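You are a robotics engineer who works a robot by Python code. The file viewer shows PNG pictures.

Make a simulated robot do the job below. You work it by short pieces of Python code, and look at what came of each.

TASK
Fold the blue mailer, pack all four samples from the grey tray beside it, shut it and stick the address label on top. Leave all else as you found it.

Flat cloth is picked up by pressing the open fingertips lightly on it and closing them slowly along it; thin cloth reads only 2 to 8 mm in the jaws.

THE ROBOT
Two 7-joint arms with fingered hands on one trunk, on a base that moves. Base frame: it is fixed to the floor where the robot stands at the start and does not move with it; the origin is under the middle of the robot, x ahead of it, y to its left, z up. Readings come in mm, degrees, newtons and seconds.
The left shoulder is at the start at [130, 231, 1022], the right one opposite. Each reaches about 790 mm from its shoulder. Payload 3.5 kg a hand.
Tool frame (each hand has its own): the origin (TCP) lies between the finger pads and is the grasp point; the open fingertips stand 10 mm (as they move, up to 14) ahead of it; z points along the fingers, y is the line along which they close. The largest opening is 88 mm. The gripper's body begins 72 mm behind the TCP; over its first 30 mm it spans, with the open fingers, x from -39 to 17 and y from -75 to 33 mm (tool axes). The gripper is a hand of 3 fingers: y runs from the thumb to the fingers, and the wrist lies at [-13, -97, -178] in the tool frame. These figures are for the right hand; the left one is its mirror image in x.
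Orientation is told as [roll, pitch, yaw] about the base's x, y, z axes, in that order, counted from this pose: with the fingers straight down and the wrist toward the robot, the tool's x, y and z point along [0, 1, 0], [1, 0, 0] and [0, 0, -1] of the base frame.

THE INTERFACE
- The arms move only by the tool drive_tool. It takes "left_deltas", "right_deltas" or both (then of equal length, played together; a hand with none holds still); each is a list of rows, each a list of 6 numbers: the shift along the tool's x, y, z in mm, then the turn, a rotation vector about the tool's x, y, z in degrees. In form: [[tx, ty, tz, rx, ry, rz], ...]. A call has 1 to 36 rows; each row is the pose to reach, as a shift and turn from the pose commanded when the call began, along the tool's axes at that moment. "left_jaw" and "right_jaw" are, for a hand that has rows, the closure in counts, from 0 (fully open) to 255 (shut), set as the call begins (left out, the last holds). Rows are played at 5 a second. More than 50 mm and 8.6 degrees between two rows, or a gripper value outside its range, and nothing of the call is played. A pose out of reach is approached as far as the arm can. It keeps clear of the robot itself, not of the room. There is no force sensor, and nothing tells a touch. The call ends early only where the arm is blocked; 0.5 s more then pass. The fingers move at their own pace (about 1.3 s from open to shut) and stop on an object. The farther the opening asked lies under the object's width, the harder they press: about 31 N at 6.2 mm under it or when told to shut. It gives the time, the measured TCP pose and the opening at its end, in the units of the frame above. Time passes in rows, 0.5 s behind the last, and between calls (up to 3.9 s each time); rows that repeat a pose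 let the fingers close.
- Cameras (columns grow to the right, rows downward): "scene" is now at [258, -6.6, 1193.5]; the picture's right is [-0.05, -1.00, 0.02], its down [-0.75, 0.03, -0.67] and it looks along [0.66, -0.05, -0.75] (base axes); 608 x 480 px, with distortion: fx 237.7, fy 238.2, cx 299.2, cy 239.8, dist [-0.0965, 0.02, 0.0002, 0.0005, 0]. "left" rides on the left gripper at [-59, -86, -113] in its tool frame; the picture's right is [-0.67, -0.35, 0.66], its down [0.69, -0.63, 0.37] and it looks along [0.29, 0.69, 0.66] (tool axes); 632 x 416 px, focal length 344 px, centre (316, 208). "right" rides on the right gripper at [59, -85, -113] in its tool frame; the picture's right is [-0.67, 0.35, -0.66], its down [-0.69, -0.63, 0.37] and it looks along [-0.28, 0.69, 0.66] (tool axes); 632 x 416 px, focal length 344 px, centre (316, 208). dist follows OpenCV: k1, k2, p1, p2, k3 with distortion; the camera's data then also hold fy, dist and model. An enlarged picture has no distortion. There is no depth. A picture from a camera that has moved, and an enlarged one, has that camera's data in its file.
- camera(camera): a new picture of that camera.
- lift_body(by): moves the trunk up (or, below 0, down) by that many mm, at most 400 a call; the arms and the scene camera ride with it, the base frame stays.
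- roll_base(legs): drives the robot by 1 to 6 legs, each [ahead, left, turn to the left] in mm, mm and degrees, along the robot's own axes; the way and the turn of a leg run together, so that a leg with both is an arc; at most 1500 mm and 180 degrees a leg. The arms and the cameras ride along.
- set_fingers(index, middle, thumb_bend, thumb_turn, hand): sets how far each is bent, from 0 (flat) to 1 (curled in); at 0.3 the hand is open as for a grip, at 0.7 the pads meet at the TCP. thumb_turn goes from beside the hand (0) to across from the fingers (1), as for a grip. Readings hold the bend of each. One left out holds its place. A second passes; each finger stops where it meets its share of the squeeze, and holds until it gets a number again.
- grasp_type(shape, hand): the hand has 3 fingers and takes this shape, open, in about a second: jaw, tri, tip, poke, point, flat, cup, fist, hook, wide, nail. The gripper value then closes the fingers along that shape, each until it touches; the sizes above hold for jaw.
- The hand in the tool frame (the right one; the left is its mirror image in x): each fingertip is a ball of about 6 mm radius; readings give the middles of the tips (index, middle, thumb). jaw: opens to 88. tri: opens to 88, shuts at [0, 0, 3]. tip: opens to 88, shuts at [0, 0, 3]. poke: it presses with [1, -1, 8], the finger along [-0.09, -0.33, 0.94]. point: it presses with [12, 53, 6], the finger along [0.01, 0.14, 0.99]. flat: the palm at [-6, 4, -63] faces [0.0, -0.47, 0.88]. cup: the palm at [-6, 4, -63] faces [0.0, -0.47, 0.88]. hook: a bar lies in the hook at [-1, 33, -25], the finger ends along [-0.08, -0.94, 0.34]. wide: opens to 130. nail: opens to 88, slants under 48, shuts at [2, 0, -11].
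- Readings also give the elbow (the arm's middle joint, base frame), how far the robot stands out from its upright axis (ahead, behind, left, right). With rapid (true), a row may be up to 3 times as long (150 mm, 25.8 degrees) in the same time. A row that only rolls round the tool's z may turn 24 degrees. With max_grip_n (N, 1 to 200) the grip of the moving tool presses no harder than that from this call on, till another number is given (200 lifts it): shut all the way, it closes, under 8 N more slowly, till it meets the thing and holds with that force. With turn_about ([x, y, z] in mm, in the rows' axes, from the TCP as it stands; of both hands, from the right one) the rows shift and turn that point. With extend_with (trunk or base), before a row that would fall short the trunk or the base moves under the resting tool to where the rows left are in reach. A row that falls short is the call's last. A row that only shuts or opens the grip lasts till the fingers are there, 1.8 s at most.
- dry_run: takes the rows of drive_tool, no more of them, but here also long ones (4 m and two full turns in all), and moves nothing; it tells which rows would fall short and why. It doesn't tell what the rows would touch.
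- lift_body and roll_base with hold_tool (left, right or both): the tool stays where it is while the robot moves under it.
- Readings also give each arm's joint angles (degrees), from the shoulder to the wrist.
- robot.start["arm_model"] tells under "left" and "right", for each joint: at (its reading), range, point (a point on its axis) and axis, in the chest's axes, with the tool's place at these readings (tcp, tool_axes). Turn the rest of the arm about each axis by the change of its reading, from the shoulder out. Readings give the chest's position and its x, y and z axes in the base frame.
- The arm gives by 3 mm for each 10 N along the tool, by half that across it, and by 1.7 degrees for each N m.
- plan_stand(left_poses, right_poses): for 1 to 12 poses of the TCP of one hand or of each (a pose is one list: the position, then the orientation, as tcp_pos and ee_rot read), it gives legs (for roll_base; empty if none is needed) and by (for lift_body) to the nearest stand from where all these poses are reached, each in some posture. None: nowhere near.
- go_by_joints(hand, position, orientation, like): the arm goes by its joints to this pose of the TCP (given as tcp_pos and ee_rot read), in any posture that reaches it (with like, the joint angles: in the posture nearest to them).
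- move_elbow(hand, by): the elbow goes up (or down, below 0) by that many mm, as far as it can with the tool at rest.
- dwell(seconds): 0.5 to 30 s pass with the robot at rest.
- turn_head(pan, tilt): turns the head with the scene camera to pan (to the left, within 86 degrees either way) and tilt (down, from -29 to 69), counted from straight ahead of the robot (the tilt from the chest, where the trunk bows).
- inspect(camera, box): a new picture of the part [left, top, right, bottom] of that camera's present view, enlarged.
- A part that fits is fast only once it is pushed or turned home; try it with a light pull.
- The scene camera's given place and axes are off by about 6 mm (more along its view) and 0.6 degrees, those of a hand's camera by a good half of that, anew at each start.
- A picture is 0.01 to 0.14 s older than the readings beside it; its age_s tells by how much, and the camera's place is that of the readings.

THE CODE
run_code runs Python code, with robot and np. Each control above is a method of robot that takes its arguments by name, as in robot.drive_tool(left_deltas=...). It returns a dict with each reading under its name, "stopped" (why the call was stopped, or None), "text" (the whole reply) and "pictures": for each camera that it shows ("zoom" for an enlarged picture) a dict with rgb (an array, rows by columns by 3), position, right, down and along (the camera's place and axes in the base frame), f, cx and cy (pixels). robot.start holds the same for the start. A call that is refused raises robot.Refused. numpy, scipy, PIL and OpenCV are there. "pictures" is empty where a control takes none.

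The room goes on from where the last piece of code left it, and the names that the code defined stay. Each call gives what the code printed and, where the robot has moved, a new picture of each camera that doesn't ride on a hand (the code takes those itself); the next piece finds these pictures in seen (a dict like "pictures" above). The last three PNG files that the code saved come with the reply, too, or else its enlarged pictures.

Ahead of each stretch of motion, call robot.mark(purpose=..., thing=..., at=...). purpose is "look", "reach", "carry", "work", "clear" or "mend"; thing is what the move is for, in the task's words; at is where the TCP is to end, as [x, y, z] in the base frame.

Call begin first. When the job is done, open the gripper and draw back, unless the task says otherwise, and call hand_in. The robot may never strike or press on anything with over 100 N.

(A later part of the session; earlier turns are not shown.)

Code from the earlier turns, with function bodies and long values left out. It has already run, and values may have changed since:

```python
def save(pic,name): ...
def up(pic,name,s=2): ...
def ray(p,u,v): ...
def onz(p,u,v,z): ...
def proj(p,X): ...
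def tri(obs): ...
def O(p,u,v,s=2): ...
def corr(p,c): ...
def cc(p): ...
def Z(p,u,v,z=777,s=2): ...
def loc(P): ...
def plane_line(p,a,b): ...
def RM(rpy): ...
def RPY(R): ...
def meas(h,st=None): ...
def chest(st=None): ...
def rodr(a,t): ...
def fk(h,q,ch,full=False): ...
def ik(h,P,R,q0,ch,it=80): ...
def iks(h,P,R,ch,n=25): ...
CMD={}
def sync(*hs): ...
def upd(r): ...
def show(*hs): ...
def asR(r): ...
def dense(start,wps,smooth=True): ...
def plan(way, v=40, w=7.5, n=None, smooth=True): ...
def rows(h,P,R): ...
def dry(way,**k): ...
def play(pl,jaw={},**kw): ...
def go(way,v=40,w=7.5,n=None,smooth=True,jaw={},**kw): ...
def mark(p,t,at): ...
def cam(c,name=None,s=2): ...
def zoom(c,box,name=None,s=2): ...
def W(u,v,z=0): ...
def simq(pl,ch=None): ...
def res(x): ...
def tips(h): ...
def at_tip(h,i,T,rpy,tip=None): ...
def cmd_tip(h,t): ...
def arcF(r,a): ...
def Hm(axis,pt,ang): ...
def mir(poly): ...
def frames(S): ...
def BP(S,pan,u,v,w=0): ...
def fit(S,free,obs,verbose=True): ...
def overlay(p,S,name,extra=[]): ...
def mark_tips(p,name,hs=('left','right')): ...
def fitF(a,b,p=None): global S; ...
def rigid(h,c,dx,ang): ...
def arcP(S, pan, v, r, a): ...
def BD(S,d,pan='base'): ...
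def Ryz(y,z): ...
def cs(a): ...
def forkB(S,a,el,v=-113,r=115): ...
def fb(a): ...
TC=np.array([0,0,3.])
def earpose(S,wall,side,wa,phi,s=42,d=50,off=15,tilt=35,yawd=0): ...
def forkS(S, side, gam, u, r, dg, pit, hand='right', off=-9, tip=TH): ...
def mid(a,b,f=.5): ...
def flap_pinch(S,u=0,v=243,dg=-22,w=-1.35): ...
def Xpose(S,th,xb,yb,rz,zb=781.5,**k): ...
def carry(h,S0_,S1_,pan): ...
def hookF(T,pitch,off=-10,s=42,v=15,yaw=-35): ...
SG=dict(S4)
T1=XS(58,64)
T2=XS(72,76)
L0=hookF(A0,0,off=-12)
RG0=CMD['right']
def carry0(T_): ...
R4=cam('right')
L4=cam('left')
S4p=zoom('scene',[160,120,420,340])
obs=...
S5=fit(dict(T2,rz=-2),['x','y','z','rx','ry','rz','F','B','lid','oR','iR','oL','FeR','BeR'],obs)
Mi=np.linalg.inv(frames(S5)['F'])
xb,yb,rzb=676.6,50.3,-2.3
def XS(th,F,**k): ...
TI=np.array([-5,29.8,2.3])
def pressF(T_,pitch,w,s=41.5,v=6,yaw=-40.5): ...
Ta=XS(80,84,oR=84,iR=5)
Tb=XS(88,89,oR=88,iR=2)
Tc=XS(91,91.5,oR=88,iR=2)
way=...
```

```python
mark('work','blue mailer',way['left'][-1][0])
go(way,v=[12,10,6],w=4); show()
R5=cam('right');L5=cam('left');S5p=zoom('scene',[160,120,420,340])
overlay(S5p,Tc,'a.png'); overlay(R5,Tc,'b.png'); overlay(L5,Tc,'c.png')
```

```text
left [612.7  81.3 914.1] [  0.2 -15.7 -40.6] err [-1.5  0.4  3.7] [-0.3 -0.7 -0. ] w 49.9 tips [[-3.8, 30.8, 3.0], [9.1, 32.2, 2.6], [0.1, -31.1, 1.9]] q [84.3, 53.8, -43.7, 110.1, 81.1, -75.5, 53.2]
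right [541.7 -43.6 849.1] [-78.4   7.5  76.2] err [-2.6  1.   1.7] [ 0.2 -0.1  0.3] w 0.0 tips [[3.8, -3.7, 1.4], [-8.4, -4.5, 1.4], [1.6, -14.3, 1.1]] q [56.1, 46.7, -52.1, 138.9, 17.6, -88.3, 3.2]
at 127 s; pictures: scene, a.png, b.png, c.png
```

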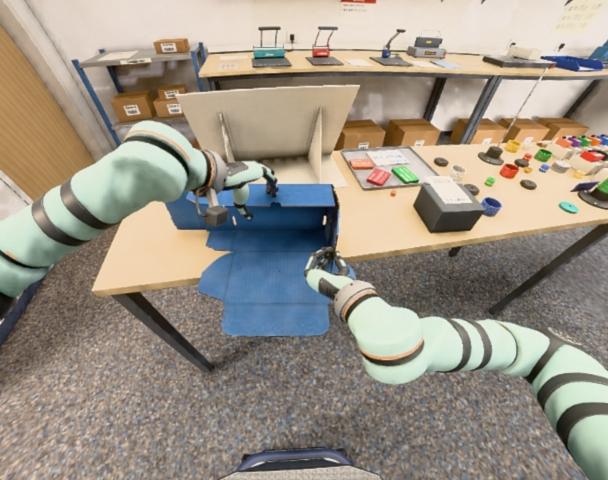

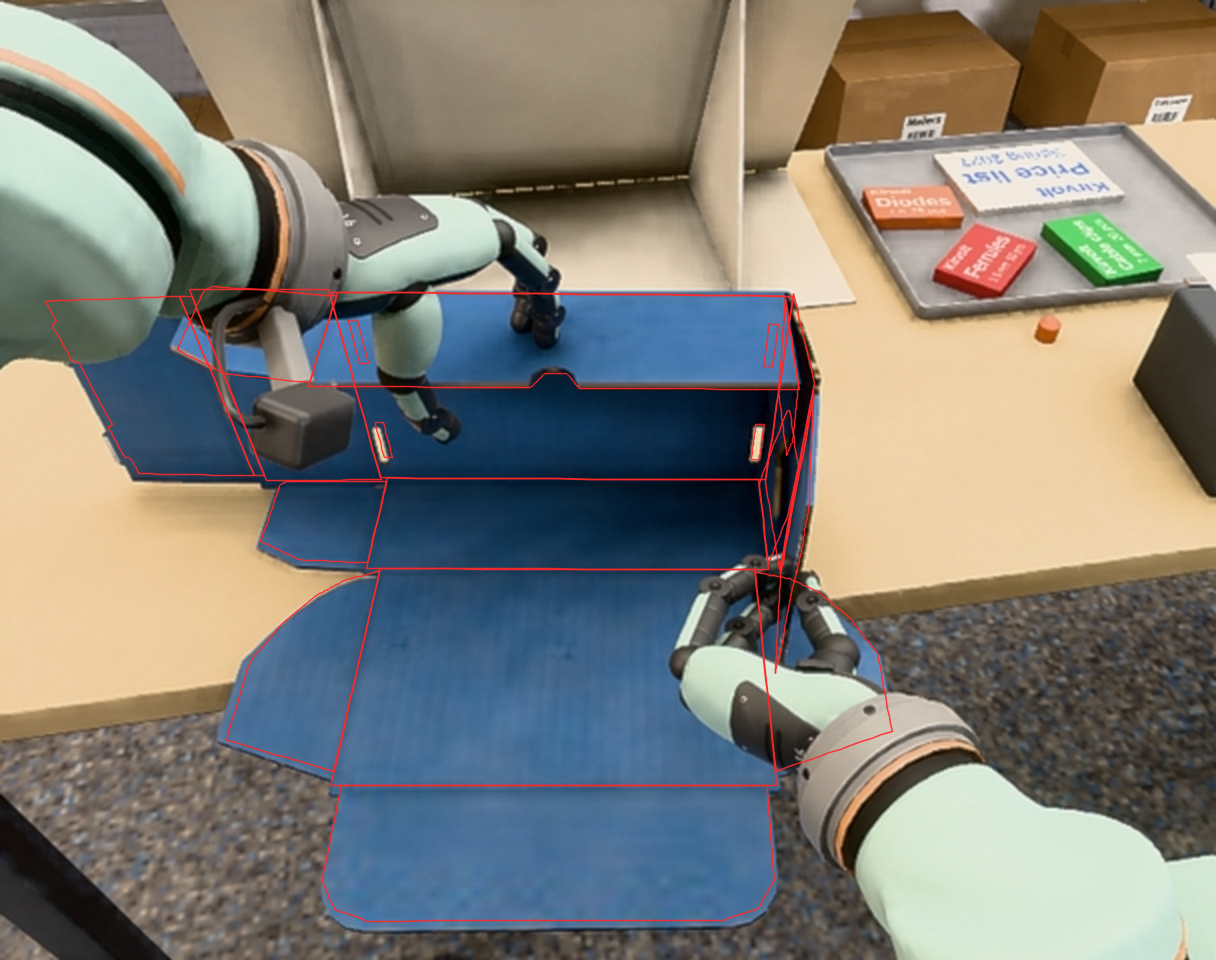

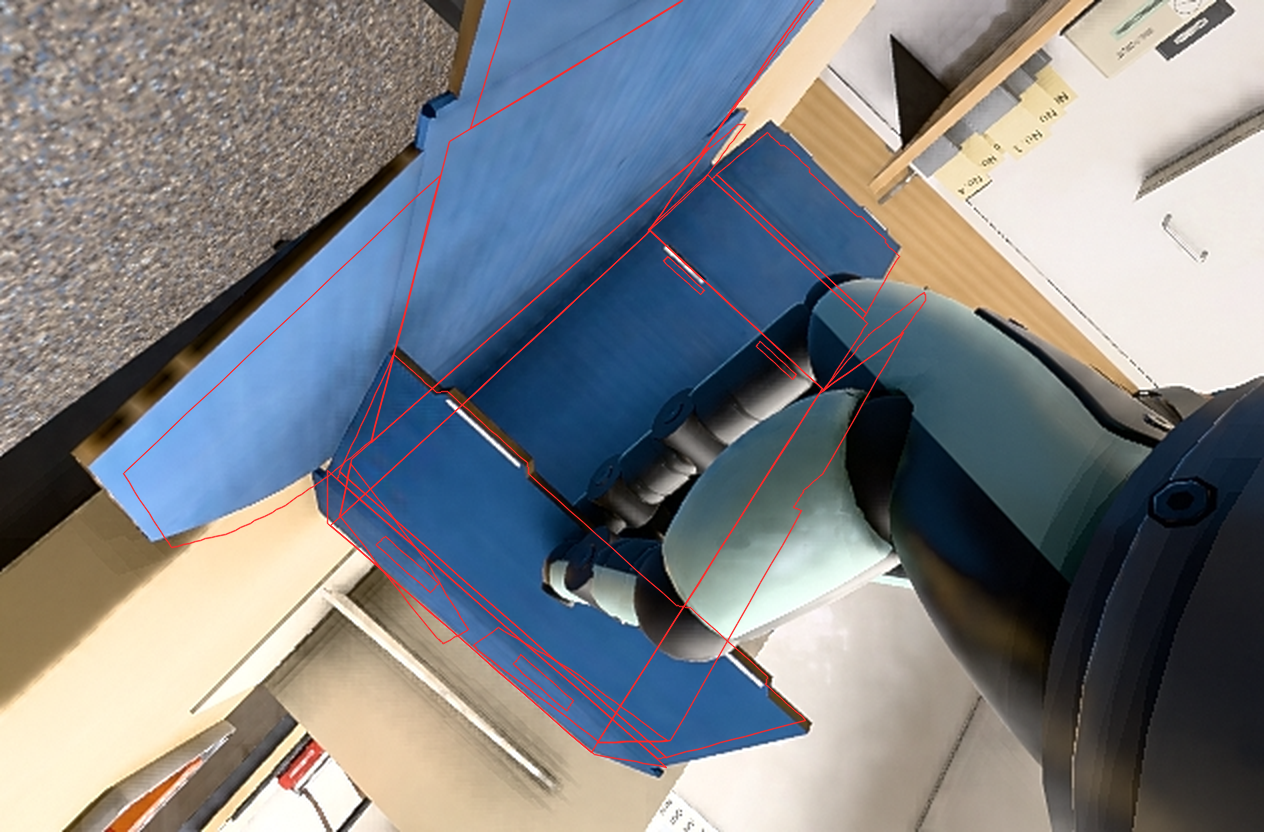

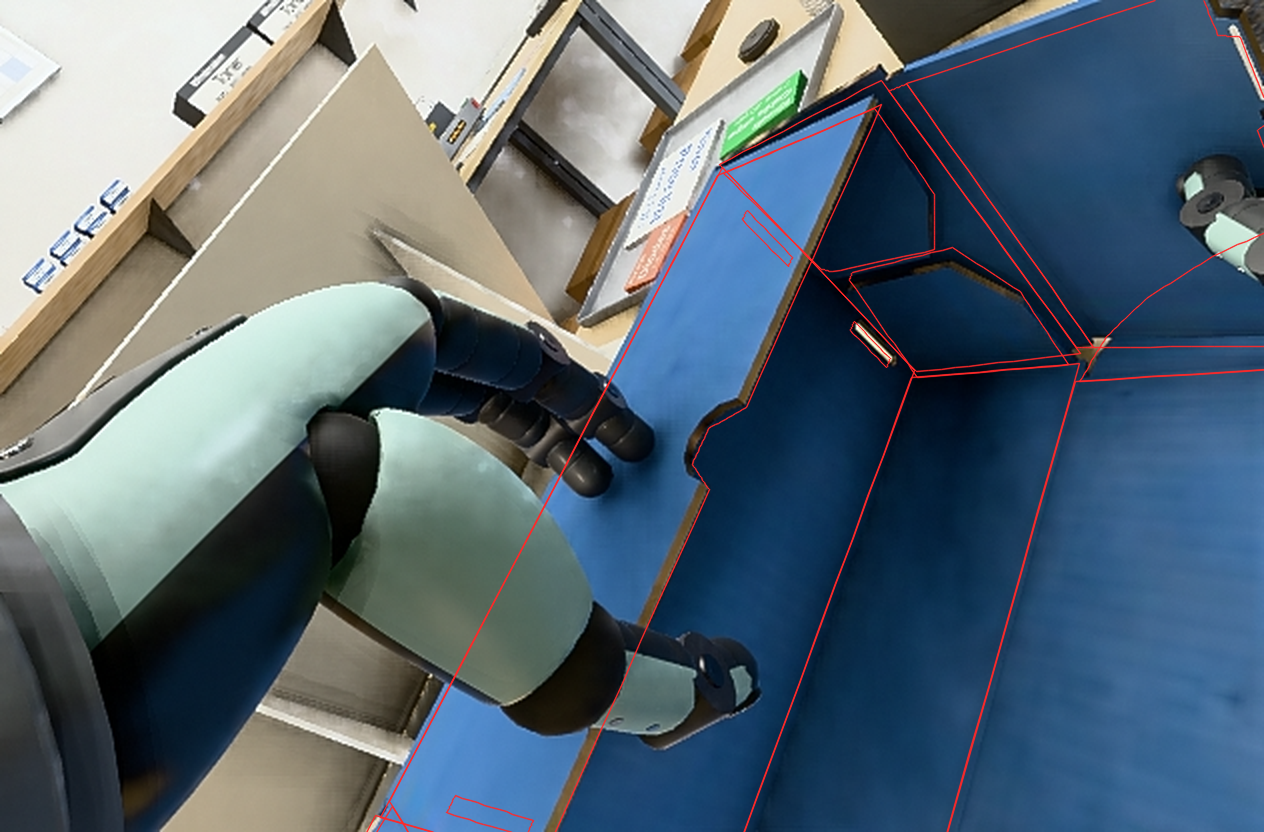

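```python
zl=zoom('left',[370,10,600,210],'a.png'); zs=zoom('scene',[305,175,355,255],'b.png')
obs=[(('lid',-266.3,-103.2),S5p,780,790),(('lid',-266.3,103.2),S5p,330,792),(('dR',-238.3,-161.6),S5p,893,733),(('BeL',-117,173.3),S5p,257,546),(('iL',-61.3,255.4),S5p,132,479),(('F',134.8,-111),S5p,798,389),(('F',134.8,-11),S5p,577,388),(('F',134.8,-111),L5,878,104),(('F',134.8,11),L5,706,490),(('base',-49.2,-105),L5,891,365),(('iL',-61.3,255.4),R5,772,122),(('iR',-61.3,-255.4),R5,398,346),(('oR',68,-183),L5,884,76),(('FeR',117,-173.3),L5,935,252),(('BeR',-117,-173.3),L5,948,268),(('base',-66.5,-111),L5,911,373)]
S6=fit(dict(Tc,BeR=88),['x','y','z','rx','ry','rz','F','B','lid','oR','iR','oL','FeR','BeR'],obs)
overlay(zl,S6,'c.png')
print(BP(S6,'base',-66.5,0),BP(S6,'base',-66.5,115),BP(S6,'base',-66.5,-115),BP(S6,'lid',-266,0))
```

```text
{'x': 674.1, 'y': 51.5, 'z': 846.0, 'rz': -4.4, 'ry': -90.9, 'rx': 2.5, 'F': 90.3, 'B': 90.2, 'FeL': -5.0, 'FeR': 88.2, 'lid': 0.5, 'dR': 1.3, 'BeR': 88.7, 'BeL': 0.0, 'dL': -7.2, 'oR': 86.3, 'bR': 8.0, 'iR': 7.3, 'oL': 2.3} res [3. 1. 2. 1. 3. 1. 1. 3. 2. 6. 2. 3. 0. 1. 0. 7.]
[675.1  51.4 780.2] [678.9 165.2 780.1] [671.3 -62.4 780.3] [477.7  57.9 778.9]
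at 127 s; pictures: a.png, b.png, c.png
```

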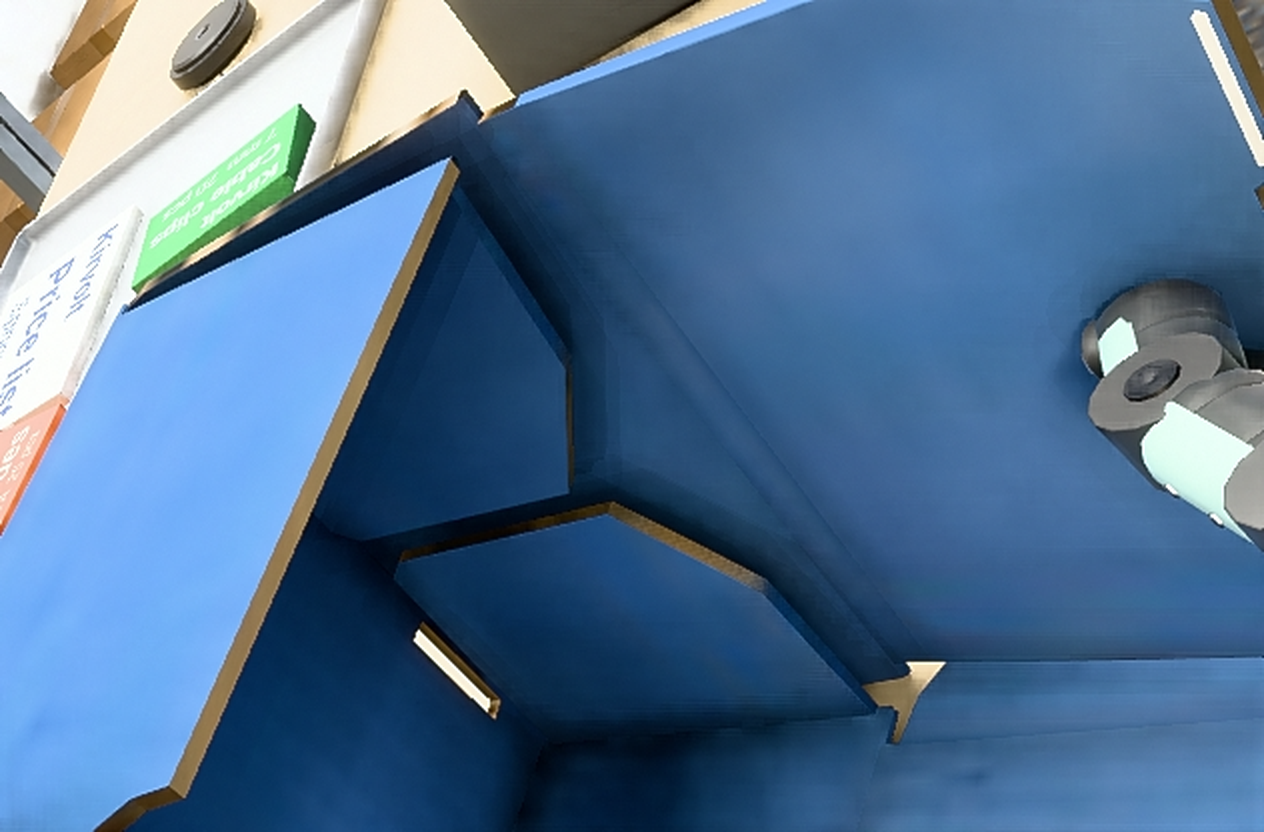

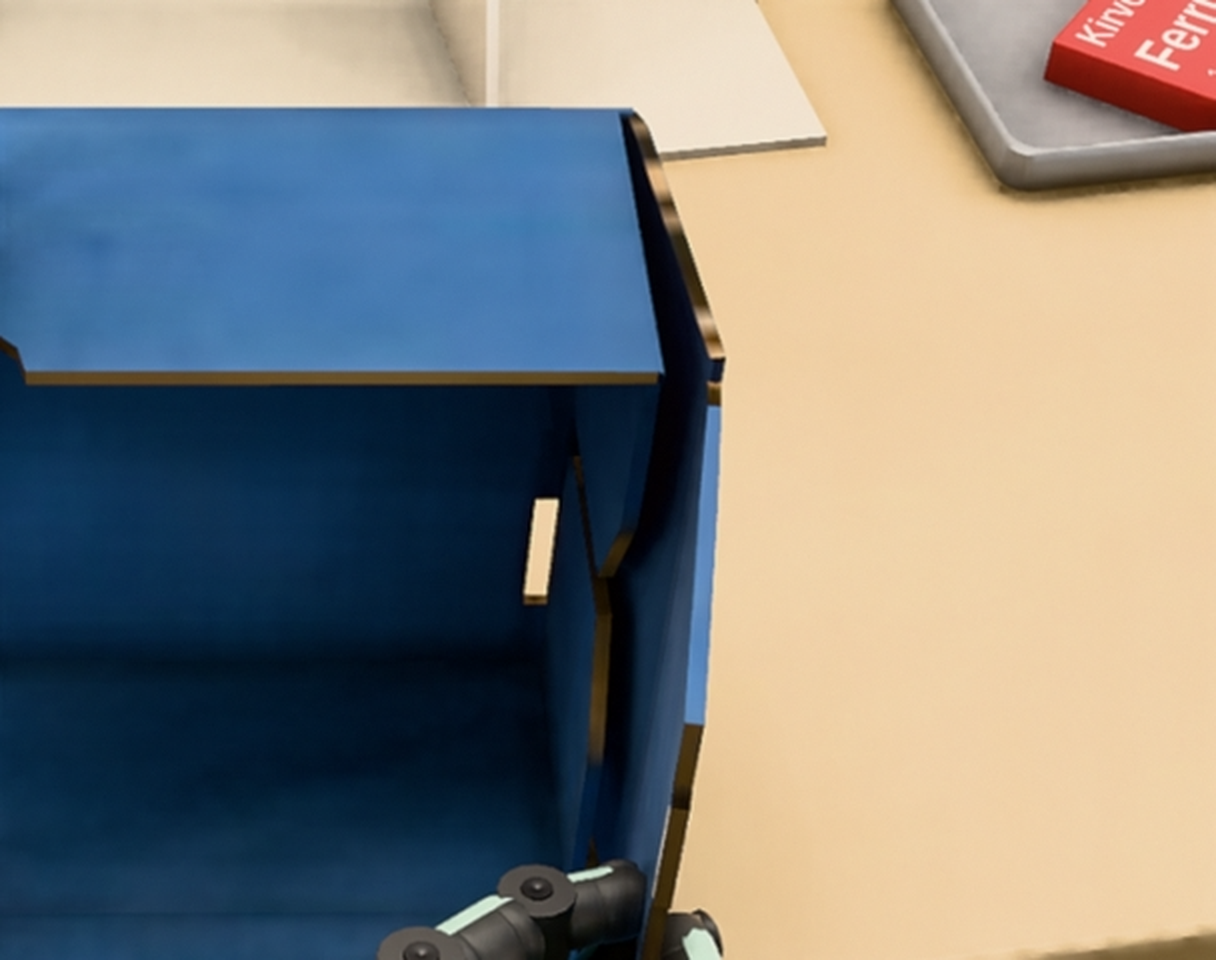

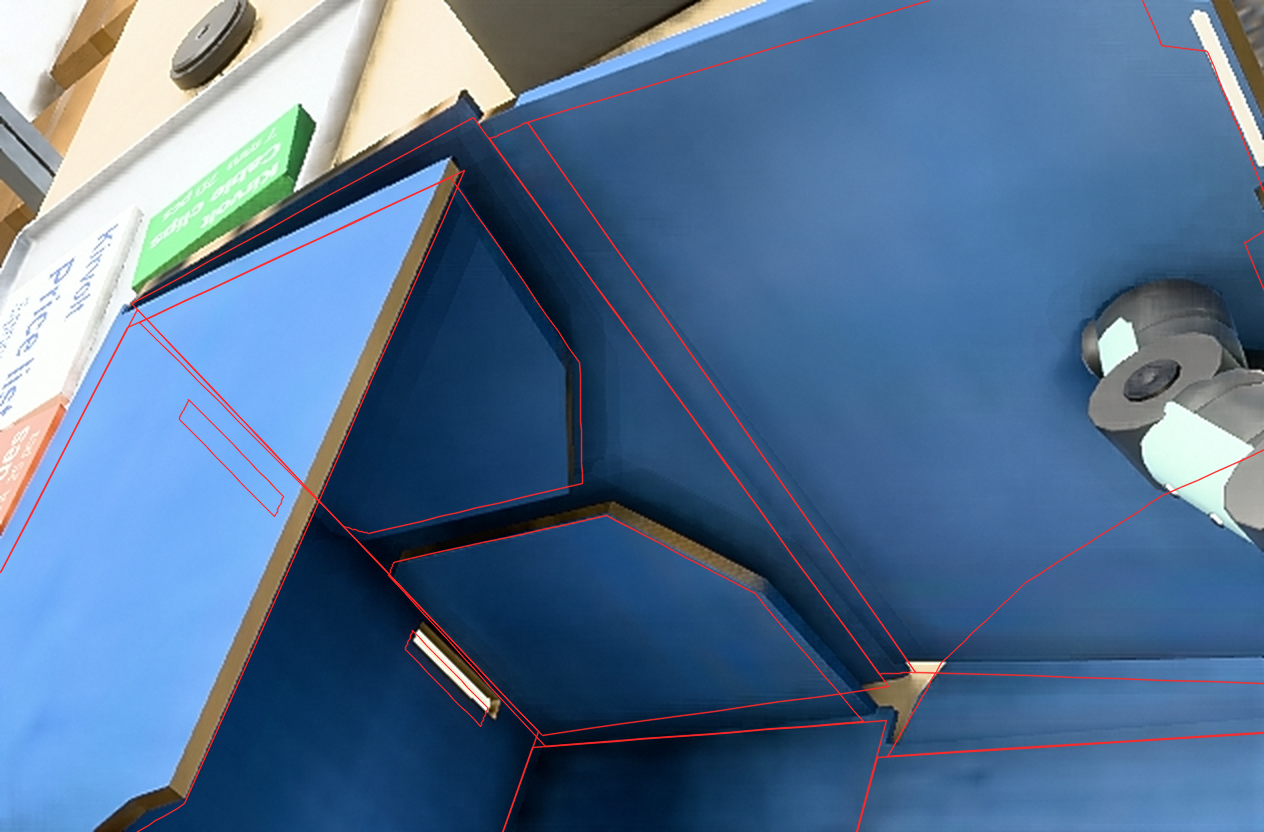

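```python
S=Xpose(S6,90.5,675.1,51.4,-1.9,zb=780.3)
JW=60; TPJ=np.array([-2,50-0.175*JW,3.])
def sideR(S,p,psi,sv=-1):
    # hand pointing at the base (-w), pitched toward -u by p, yawed inward by psi; y toward the inside
    cp,sp=cs(p);c,s=cs(psi)
    return Ryz(BD(S,[0,-sv*c,s]),BD(S,[-sp,-sv*cp*s,-cp*c]))
def fR(v,w,p,psi,u=0,tip=None): return at_tip('right',0,BP(S,'base',u,v,w),sideR(S,p,psi),TPJ if tip is None else tip)
print(np.linalg.inv(frames(S)['base'])@np.r_[CMD['right'][0],1])
wr=[fR(-62,139,13,-12,u=3),fR(-110,144,18,3,u=3),fR(-185,143,23,20),fR(-205,120,25,30),fR(-182,99,25,30),fR(-126,108,25,28),fR(-82,100,25,18),fR(-71,75,25,4)]
Pl,Rl=CMD['left'];Lp=(Pl+[0.5,0,-4],Rl)
way={'right':wr,'left':[Lp]*len(wr)}
for P,R in wr: print(P.round(0),RPY(R).round(0),(P+R@[-13,-97,-178]).round(0),(P+R@[59,-85,-113]).round(0))
vv=[5,22,35,30,25,22,18,14]
dry(way,v=vv,w=7); simq({'right':plan(way,v=vv,w=7)['right']})
```

```text
[   2.4 -101.2  128.2    1. ]
[522. -43. 847.] [-77.  -0.  76.] [333. -96. 898.] [382. -96. 813.]
[526. -92. 847.] [-72.   0.  91.] [ 362. -192.  913.] [ 402. -180.  825.]
[ 536. -166.  844.] [-67.   0. 108.] [ 414. -307.  925.] [ 442. -286.  833.]
[ 565. -184.  845.] [-65.   0. 118.] [ 472. -343.  931.] [ 492. -319.  838.]
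[ 586. -162.  845.] [-65.   0. 118.] [ 494. -321.  931.] [ 514. -297.  839.]
[ 578. -107.  845.] [-65.   0. 116.] [ 480. -262.  931.] [ 501. -239.  838.]
[580. -65. 845.] [-65.   0. 106.] [ 457. -202.  931.] [ 482. -182.  838.]
[596. -56. 845.] [-65.   0.  92.] [ 443. -159.  931.] [ 472. -146.  838.]
19 rows: every row is in reach
left fingertips at the last pose, as now bent (base frame): [[633.0, 56.0, 911.0], [643.0, 67.0, 913.0], [591.0, 99.0, 896.0]]
right fingertips at the last pose, as now bent (base frame): [[593.0, -61.0, 842.0], [598.0, -61.0, 854.0], [594.0, -71.0, 844.0]]
right 0 [ 54.9  46.5 -52.3 139.1  15.5 -87.3   4.3] 0.1 [ 322.8 -367.   831.3]
right 4 [ 51.4  50.7 -51.4 142.   11.  -78.5   7.3] 0.1 [ 305.5 -388.5  835.2]
right 8 [ 58.6  96.7 -59.4 130.8  61.9   5.2 -60.1] 0.1 [ 224.6 -489.4 1032.4]
right 12 [ 97.1  88.5 -97.6 113.2  10.2  25.2 -15.3] 0.0 [ 287.3 -458.9 1059.8]
right 16 [ 79.7  77.4 -72.  124.   27.5 -13.9 -11.1] 0.1 [ 318.6 -443.5  999.9]
right 18 [ 72.5  68.2 -61.5 126.2  26.6 -40.5   3. ] 0.1 [ 335.8 -424.1  954.9]
at 127 s; pictures: scene
```

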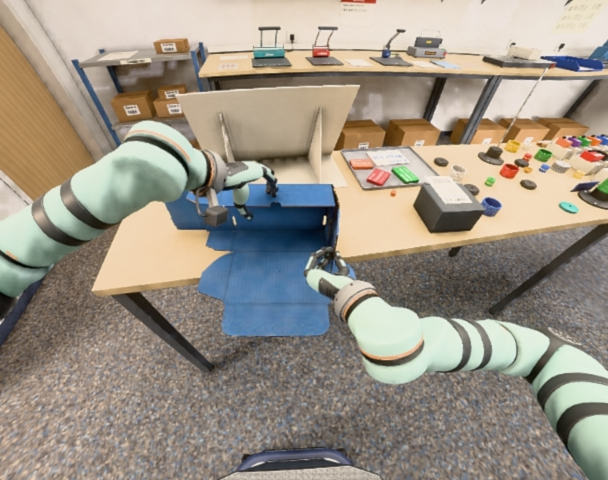

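```python
wr=[CMD['right'],fR(-82,131,15,-4,u=3),fR(-132,140,20,8,u=2),fR(-185,142,23,20),fR(-205,120,25,28),fR(-182,99,25,30),fR(-126,108,25,28),fR(-82,100,25,18),fR(-71,77,25,4)]
way={'right':wr,'left':[Lp]*len(wr)}
mark('work','blue mailer',wr[-1][0])
go(way,v=[2.1,14,30,35,30,25,22,18,14],w=7,jaw={'right':JW}); show()
R6=cam('right','b.png');L6=cam('left','c.png');S6p=zoom('scene',[160,120,420,340])
overlay(S6p,S,'a.png')
```

```text
left [610.4  80.2 915.5] [  0.4 -16.4 -40.5] err [-4.3 -0.7  9.1] [-0.6 -1.3  0.1] w 48.6 tips [[-5.2, 30.4, 3.4], [9.5, 32.0, 2.8], [0.1, -31.1, 1.9]] q [83.8, 53.8, -43.5, 110.3, 80.2, -74.9, 53.0]
right [589.4 -55.8 847.1] [-65.5  -0.1  92.2] err [-4.5  0.1  2.2] [0.1 0.  0.1] w 68.4 tips [[6.1, 40.0, 2.9], [-9.0, 42.8, 2.7], [-0.2, -41.4, 3.5]] q [96.8, 72.9, -90.9, 128.5, 7.1, -39.3, 33.0]
at 131 s; pictures: scene, b.png, c.png, a.png
```

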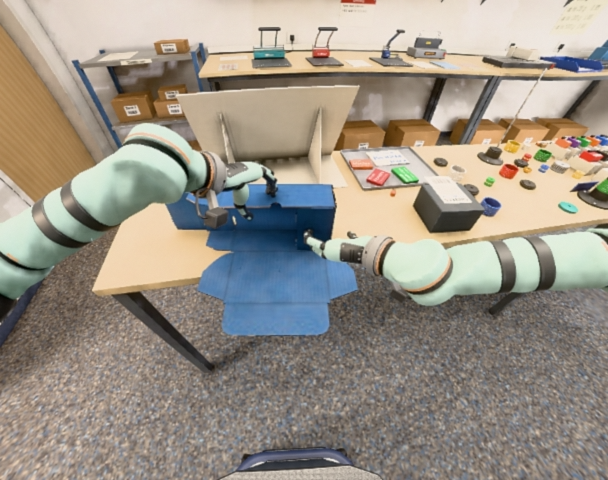

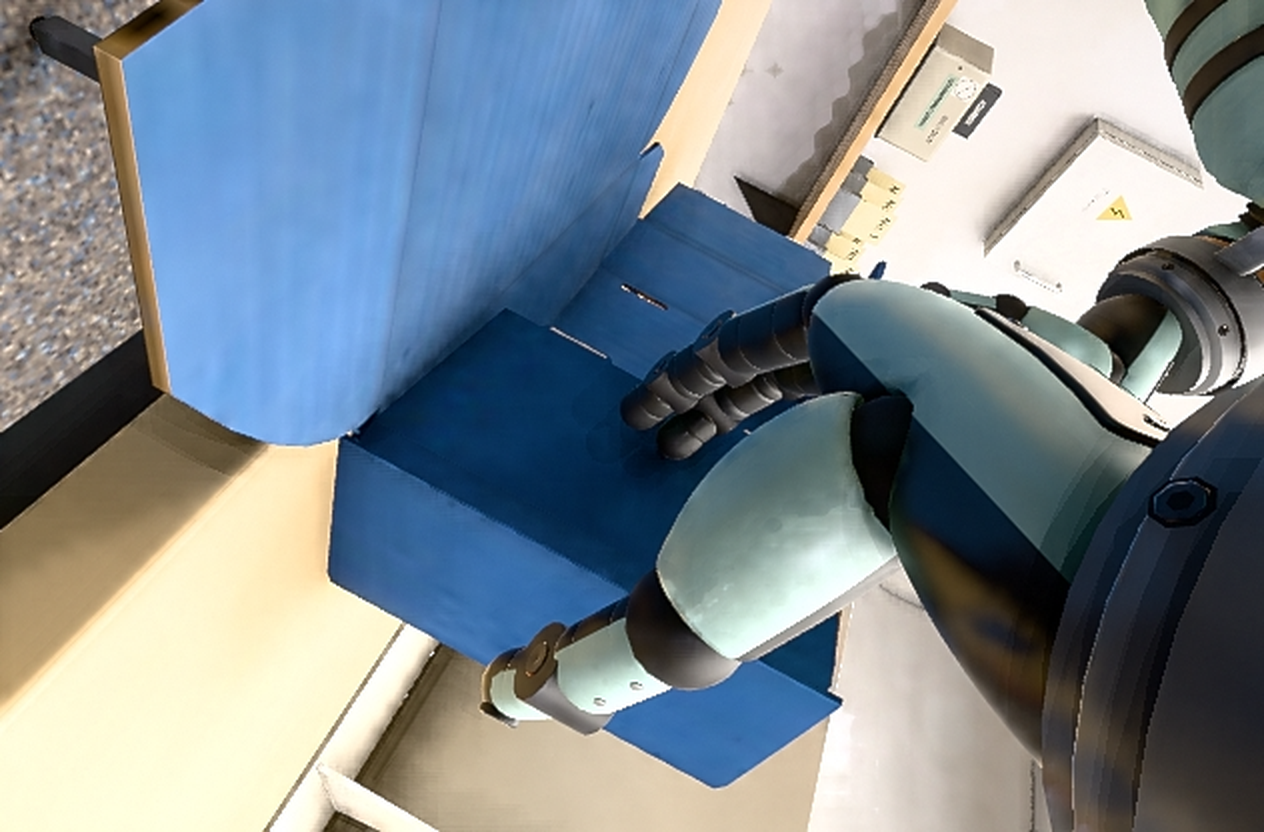

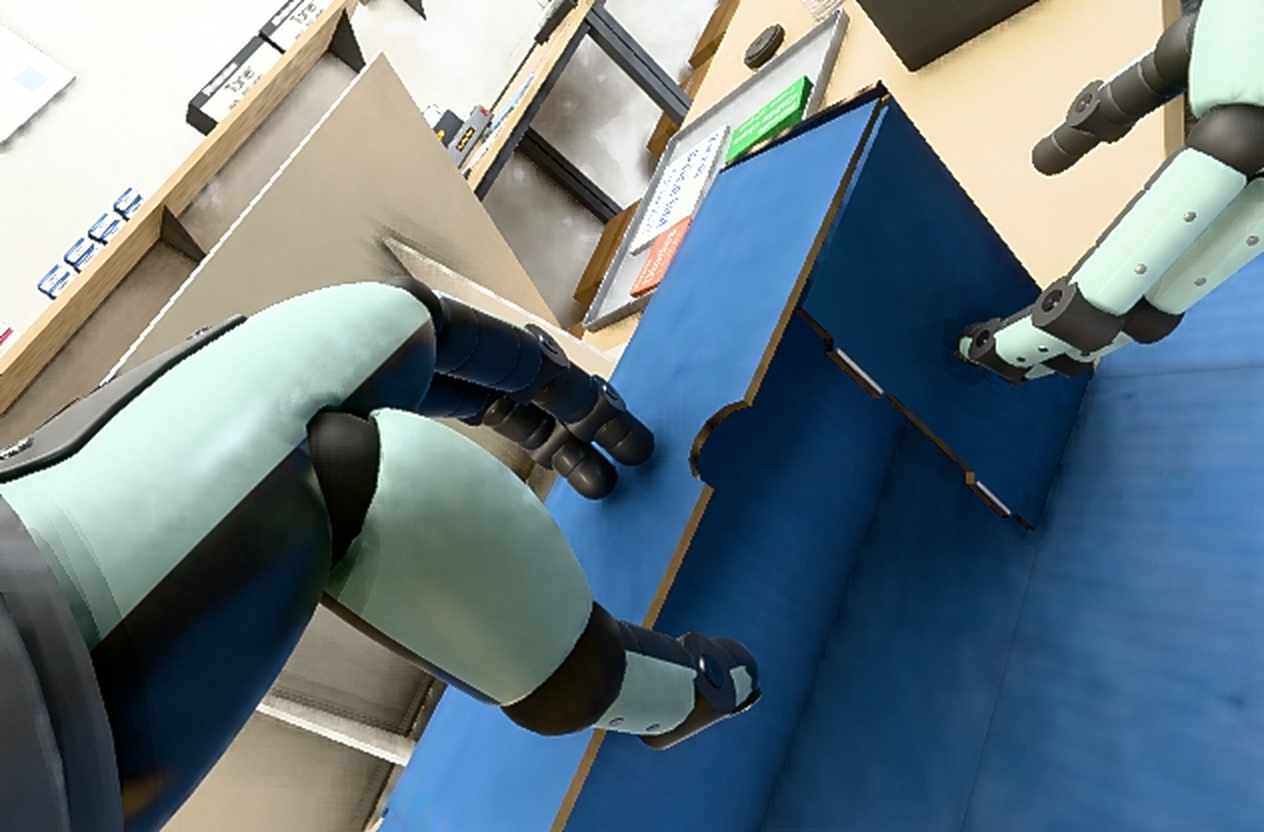

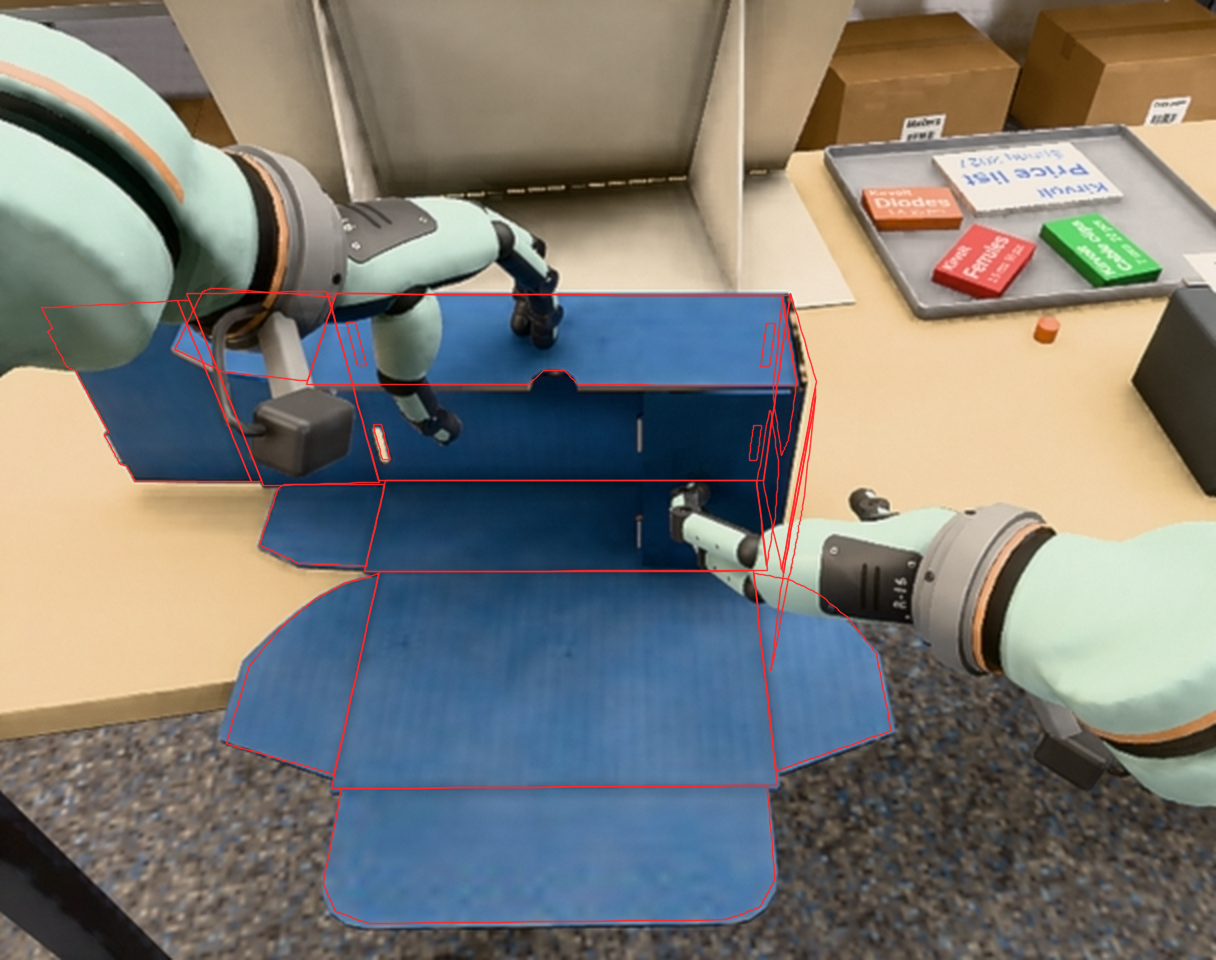

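```python
zl=zoom('left',[370,20,560,200],'a.png'); zs=zoom('scene',[285,180,345,250],'b.png'); zr=zoom('right',[140,130,320,260],'c.png')
```

```text
at 131 s; pictures: a.png, b.png, c.png
```

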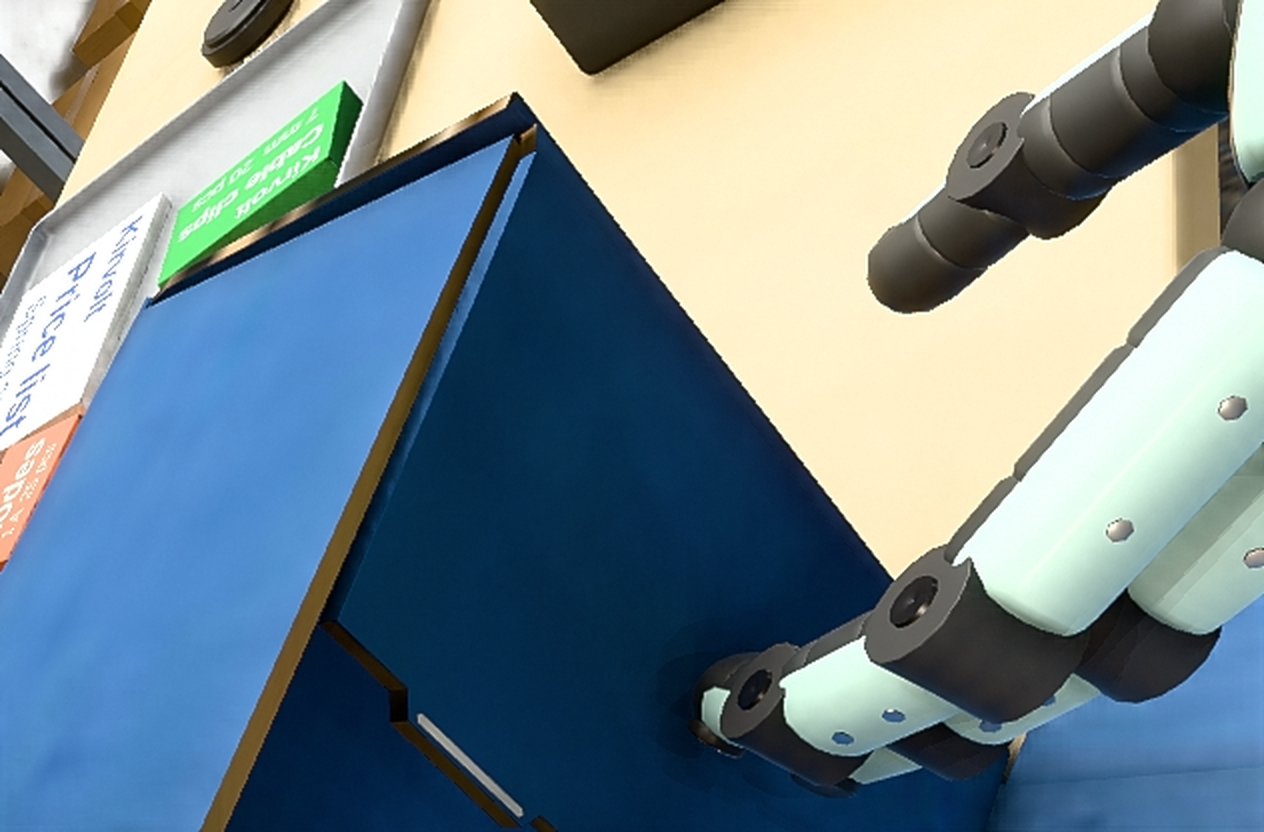

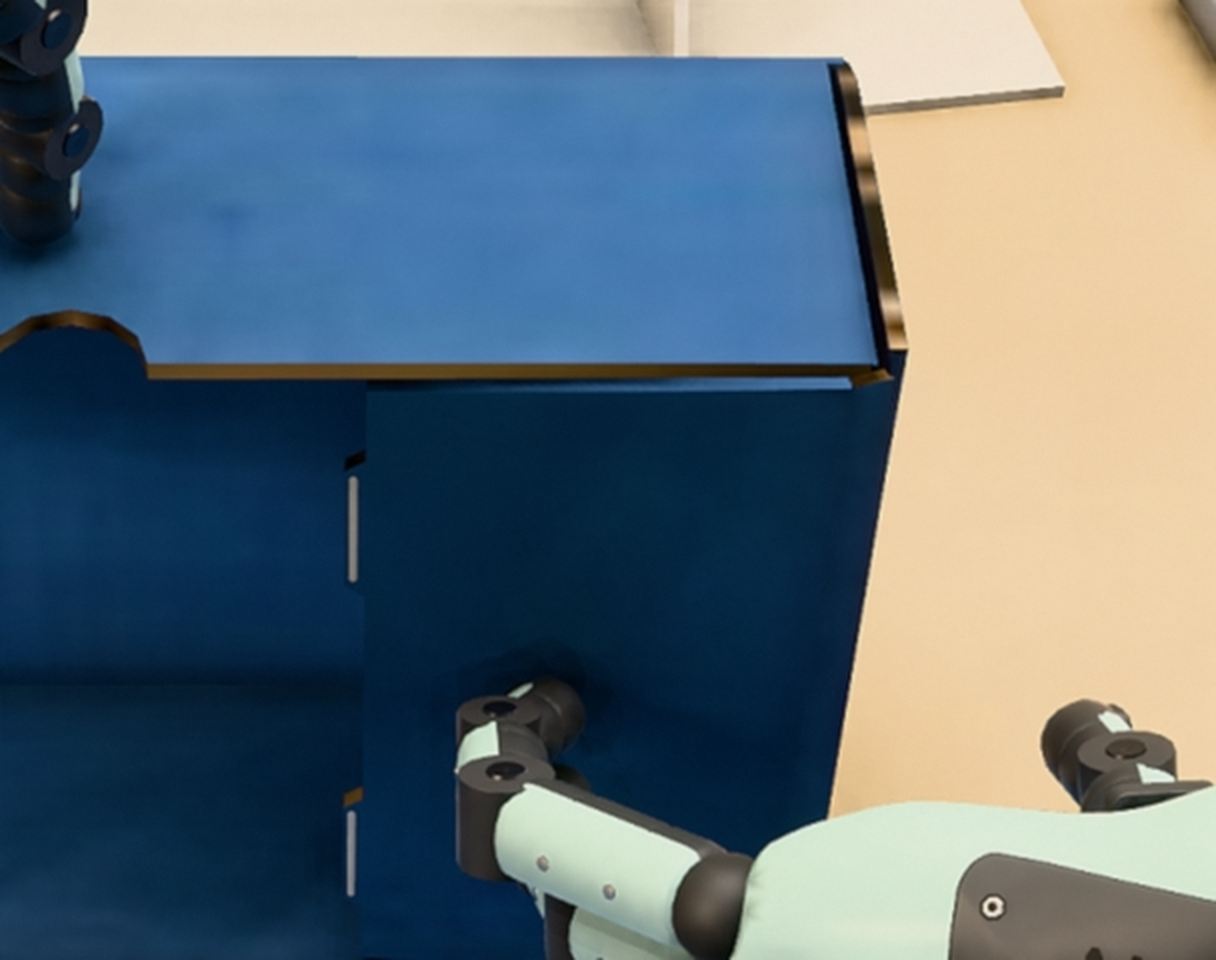

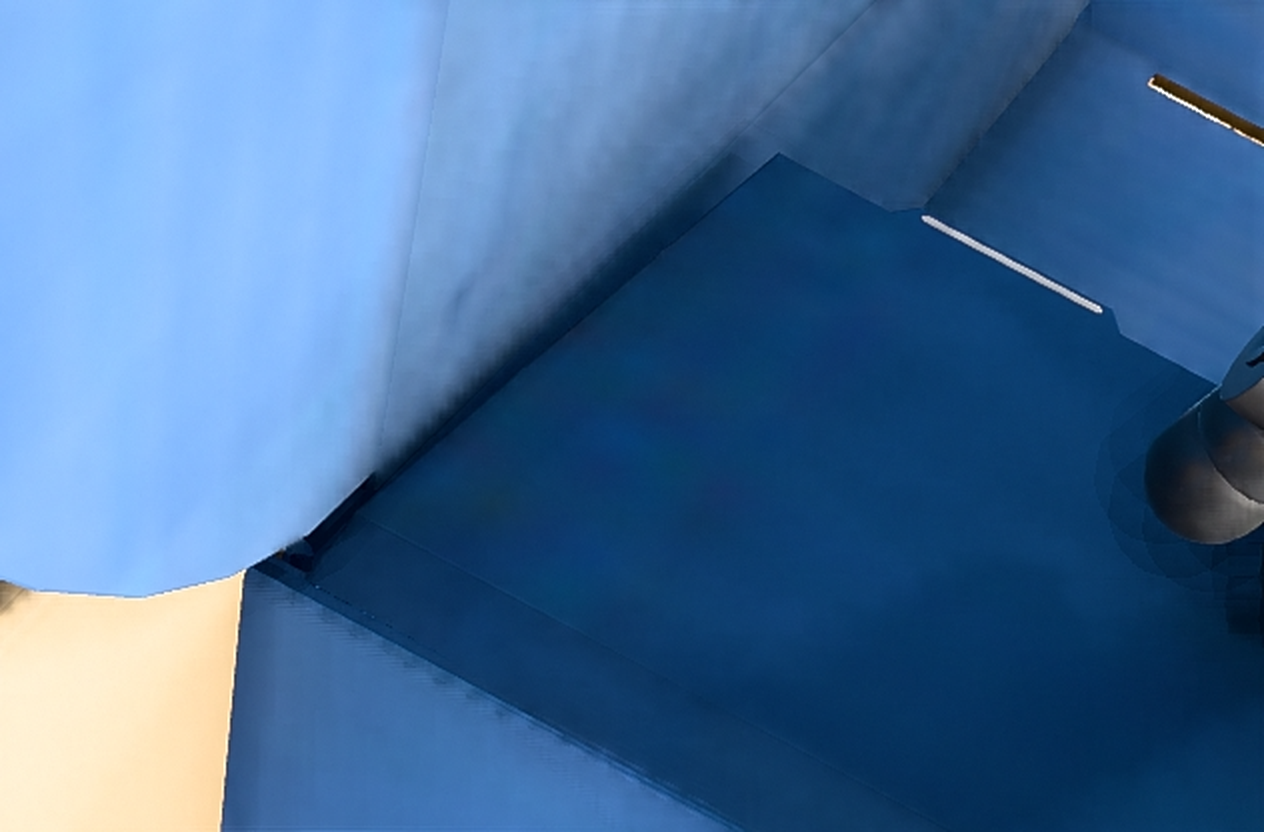

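```python
def tR(v,w,p=25,psi=0,u=0): return at_tip('right',0,BP(S,'base',u,v,w),sideR(S,p,psi),TC)
mark('work','blue mailer',tR(-112,28)[0])
go({'right':[tR(-99,62,psi=2),tR(-98,48),tR(-100,36)]},v=[9,9,9],jaw={'right':128}); show()
L7=cam('left','c.png');S7p=zoom('scene',[160,120,420,340],'a.png');R7=cam('right','b.png')
```

```text
left [613.4  80.2 915.7] [  0.3 -16.5 -40.5] err [-1.3 -0.7  9.3] [-0.8 -1.3  0.1] w 50.6 tips [[-5.2, 30.4, 3.4], [10.1, 34.5, 2.7], [0.1, -31.1, 1.9]] q [83.7, 53.7, -43.5, 110.3, 79.8, -74.8, 53.1]
right [629.  -46.5 848.4] [-65.4   0.   88.3] err [-3.9 -0.2  1.3] [0.  0.1 0.2] w 45.7 tips [[4.8, 28.0, 3.1], [-9.6, 28.6, 3.5], [0.1, -31.9, 2.6]] q [100.0, 67.2, -91.9, 120.7, 11.6, -41.2, 33.6]
at 133 s; pictures: scene, c.png, a.png, b.png
```

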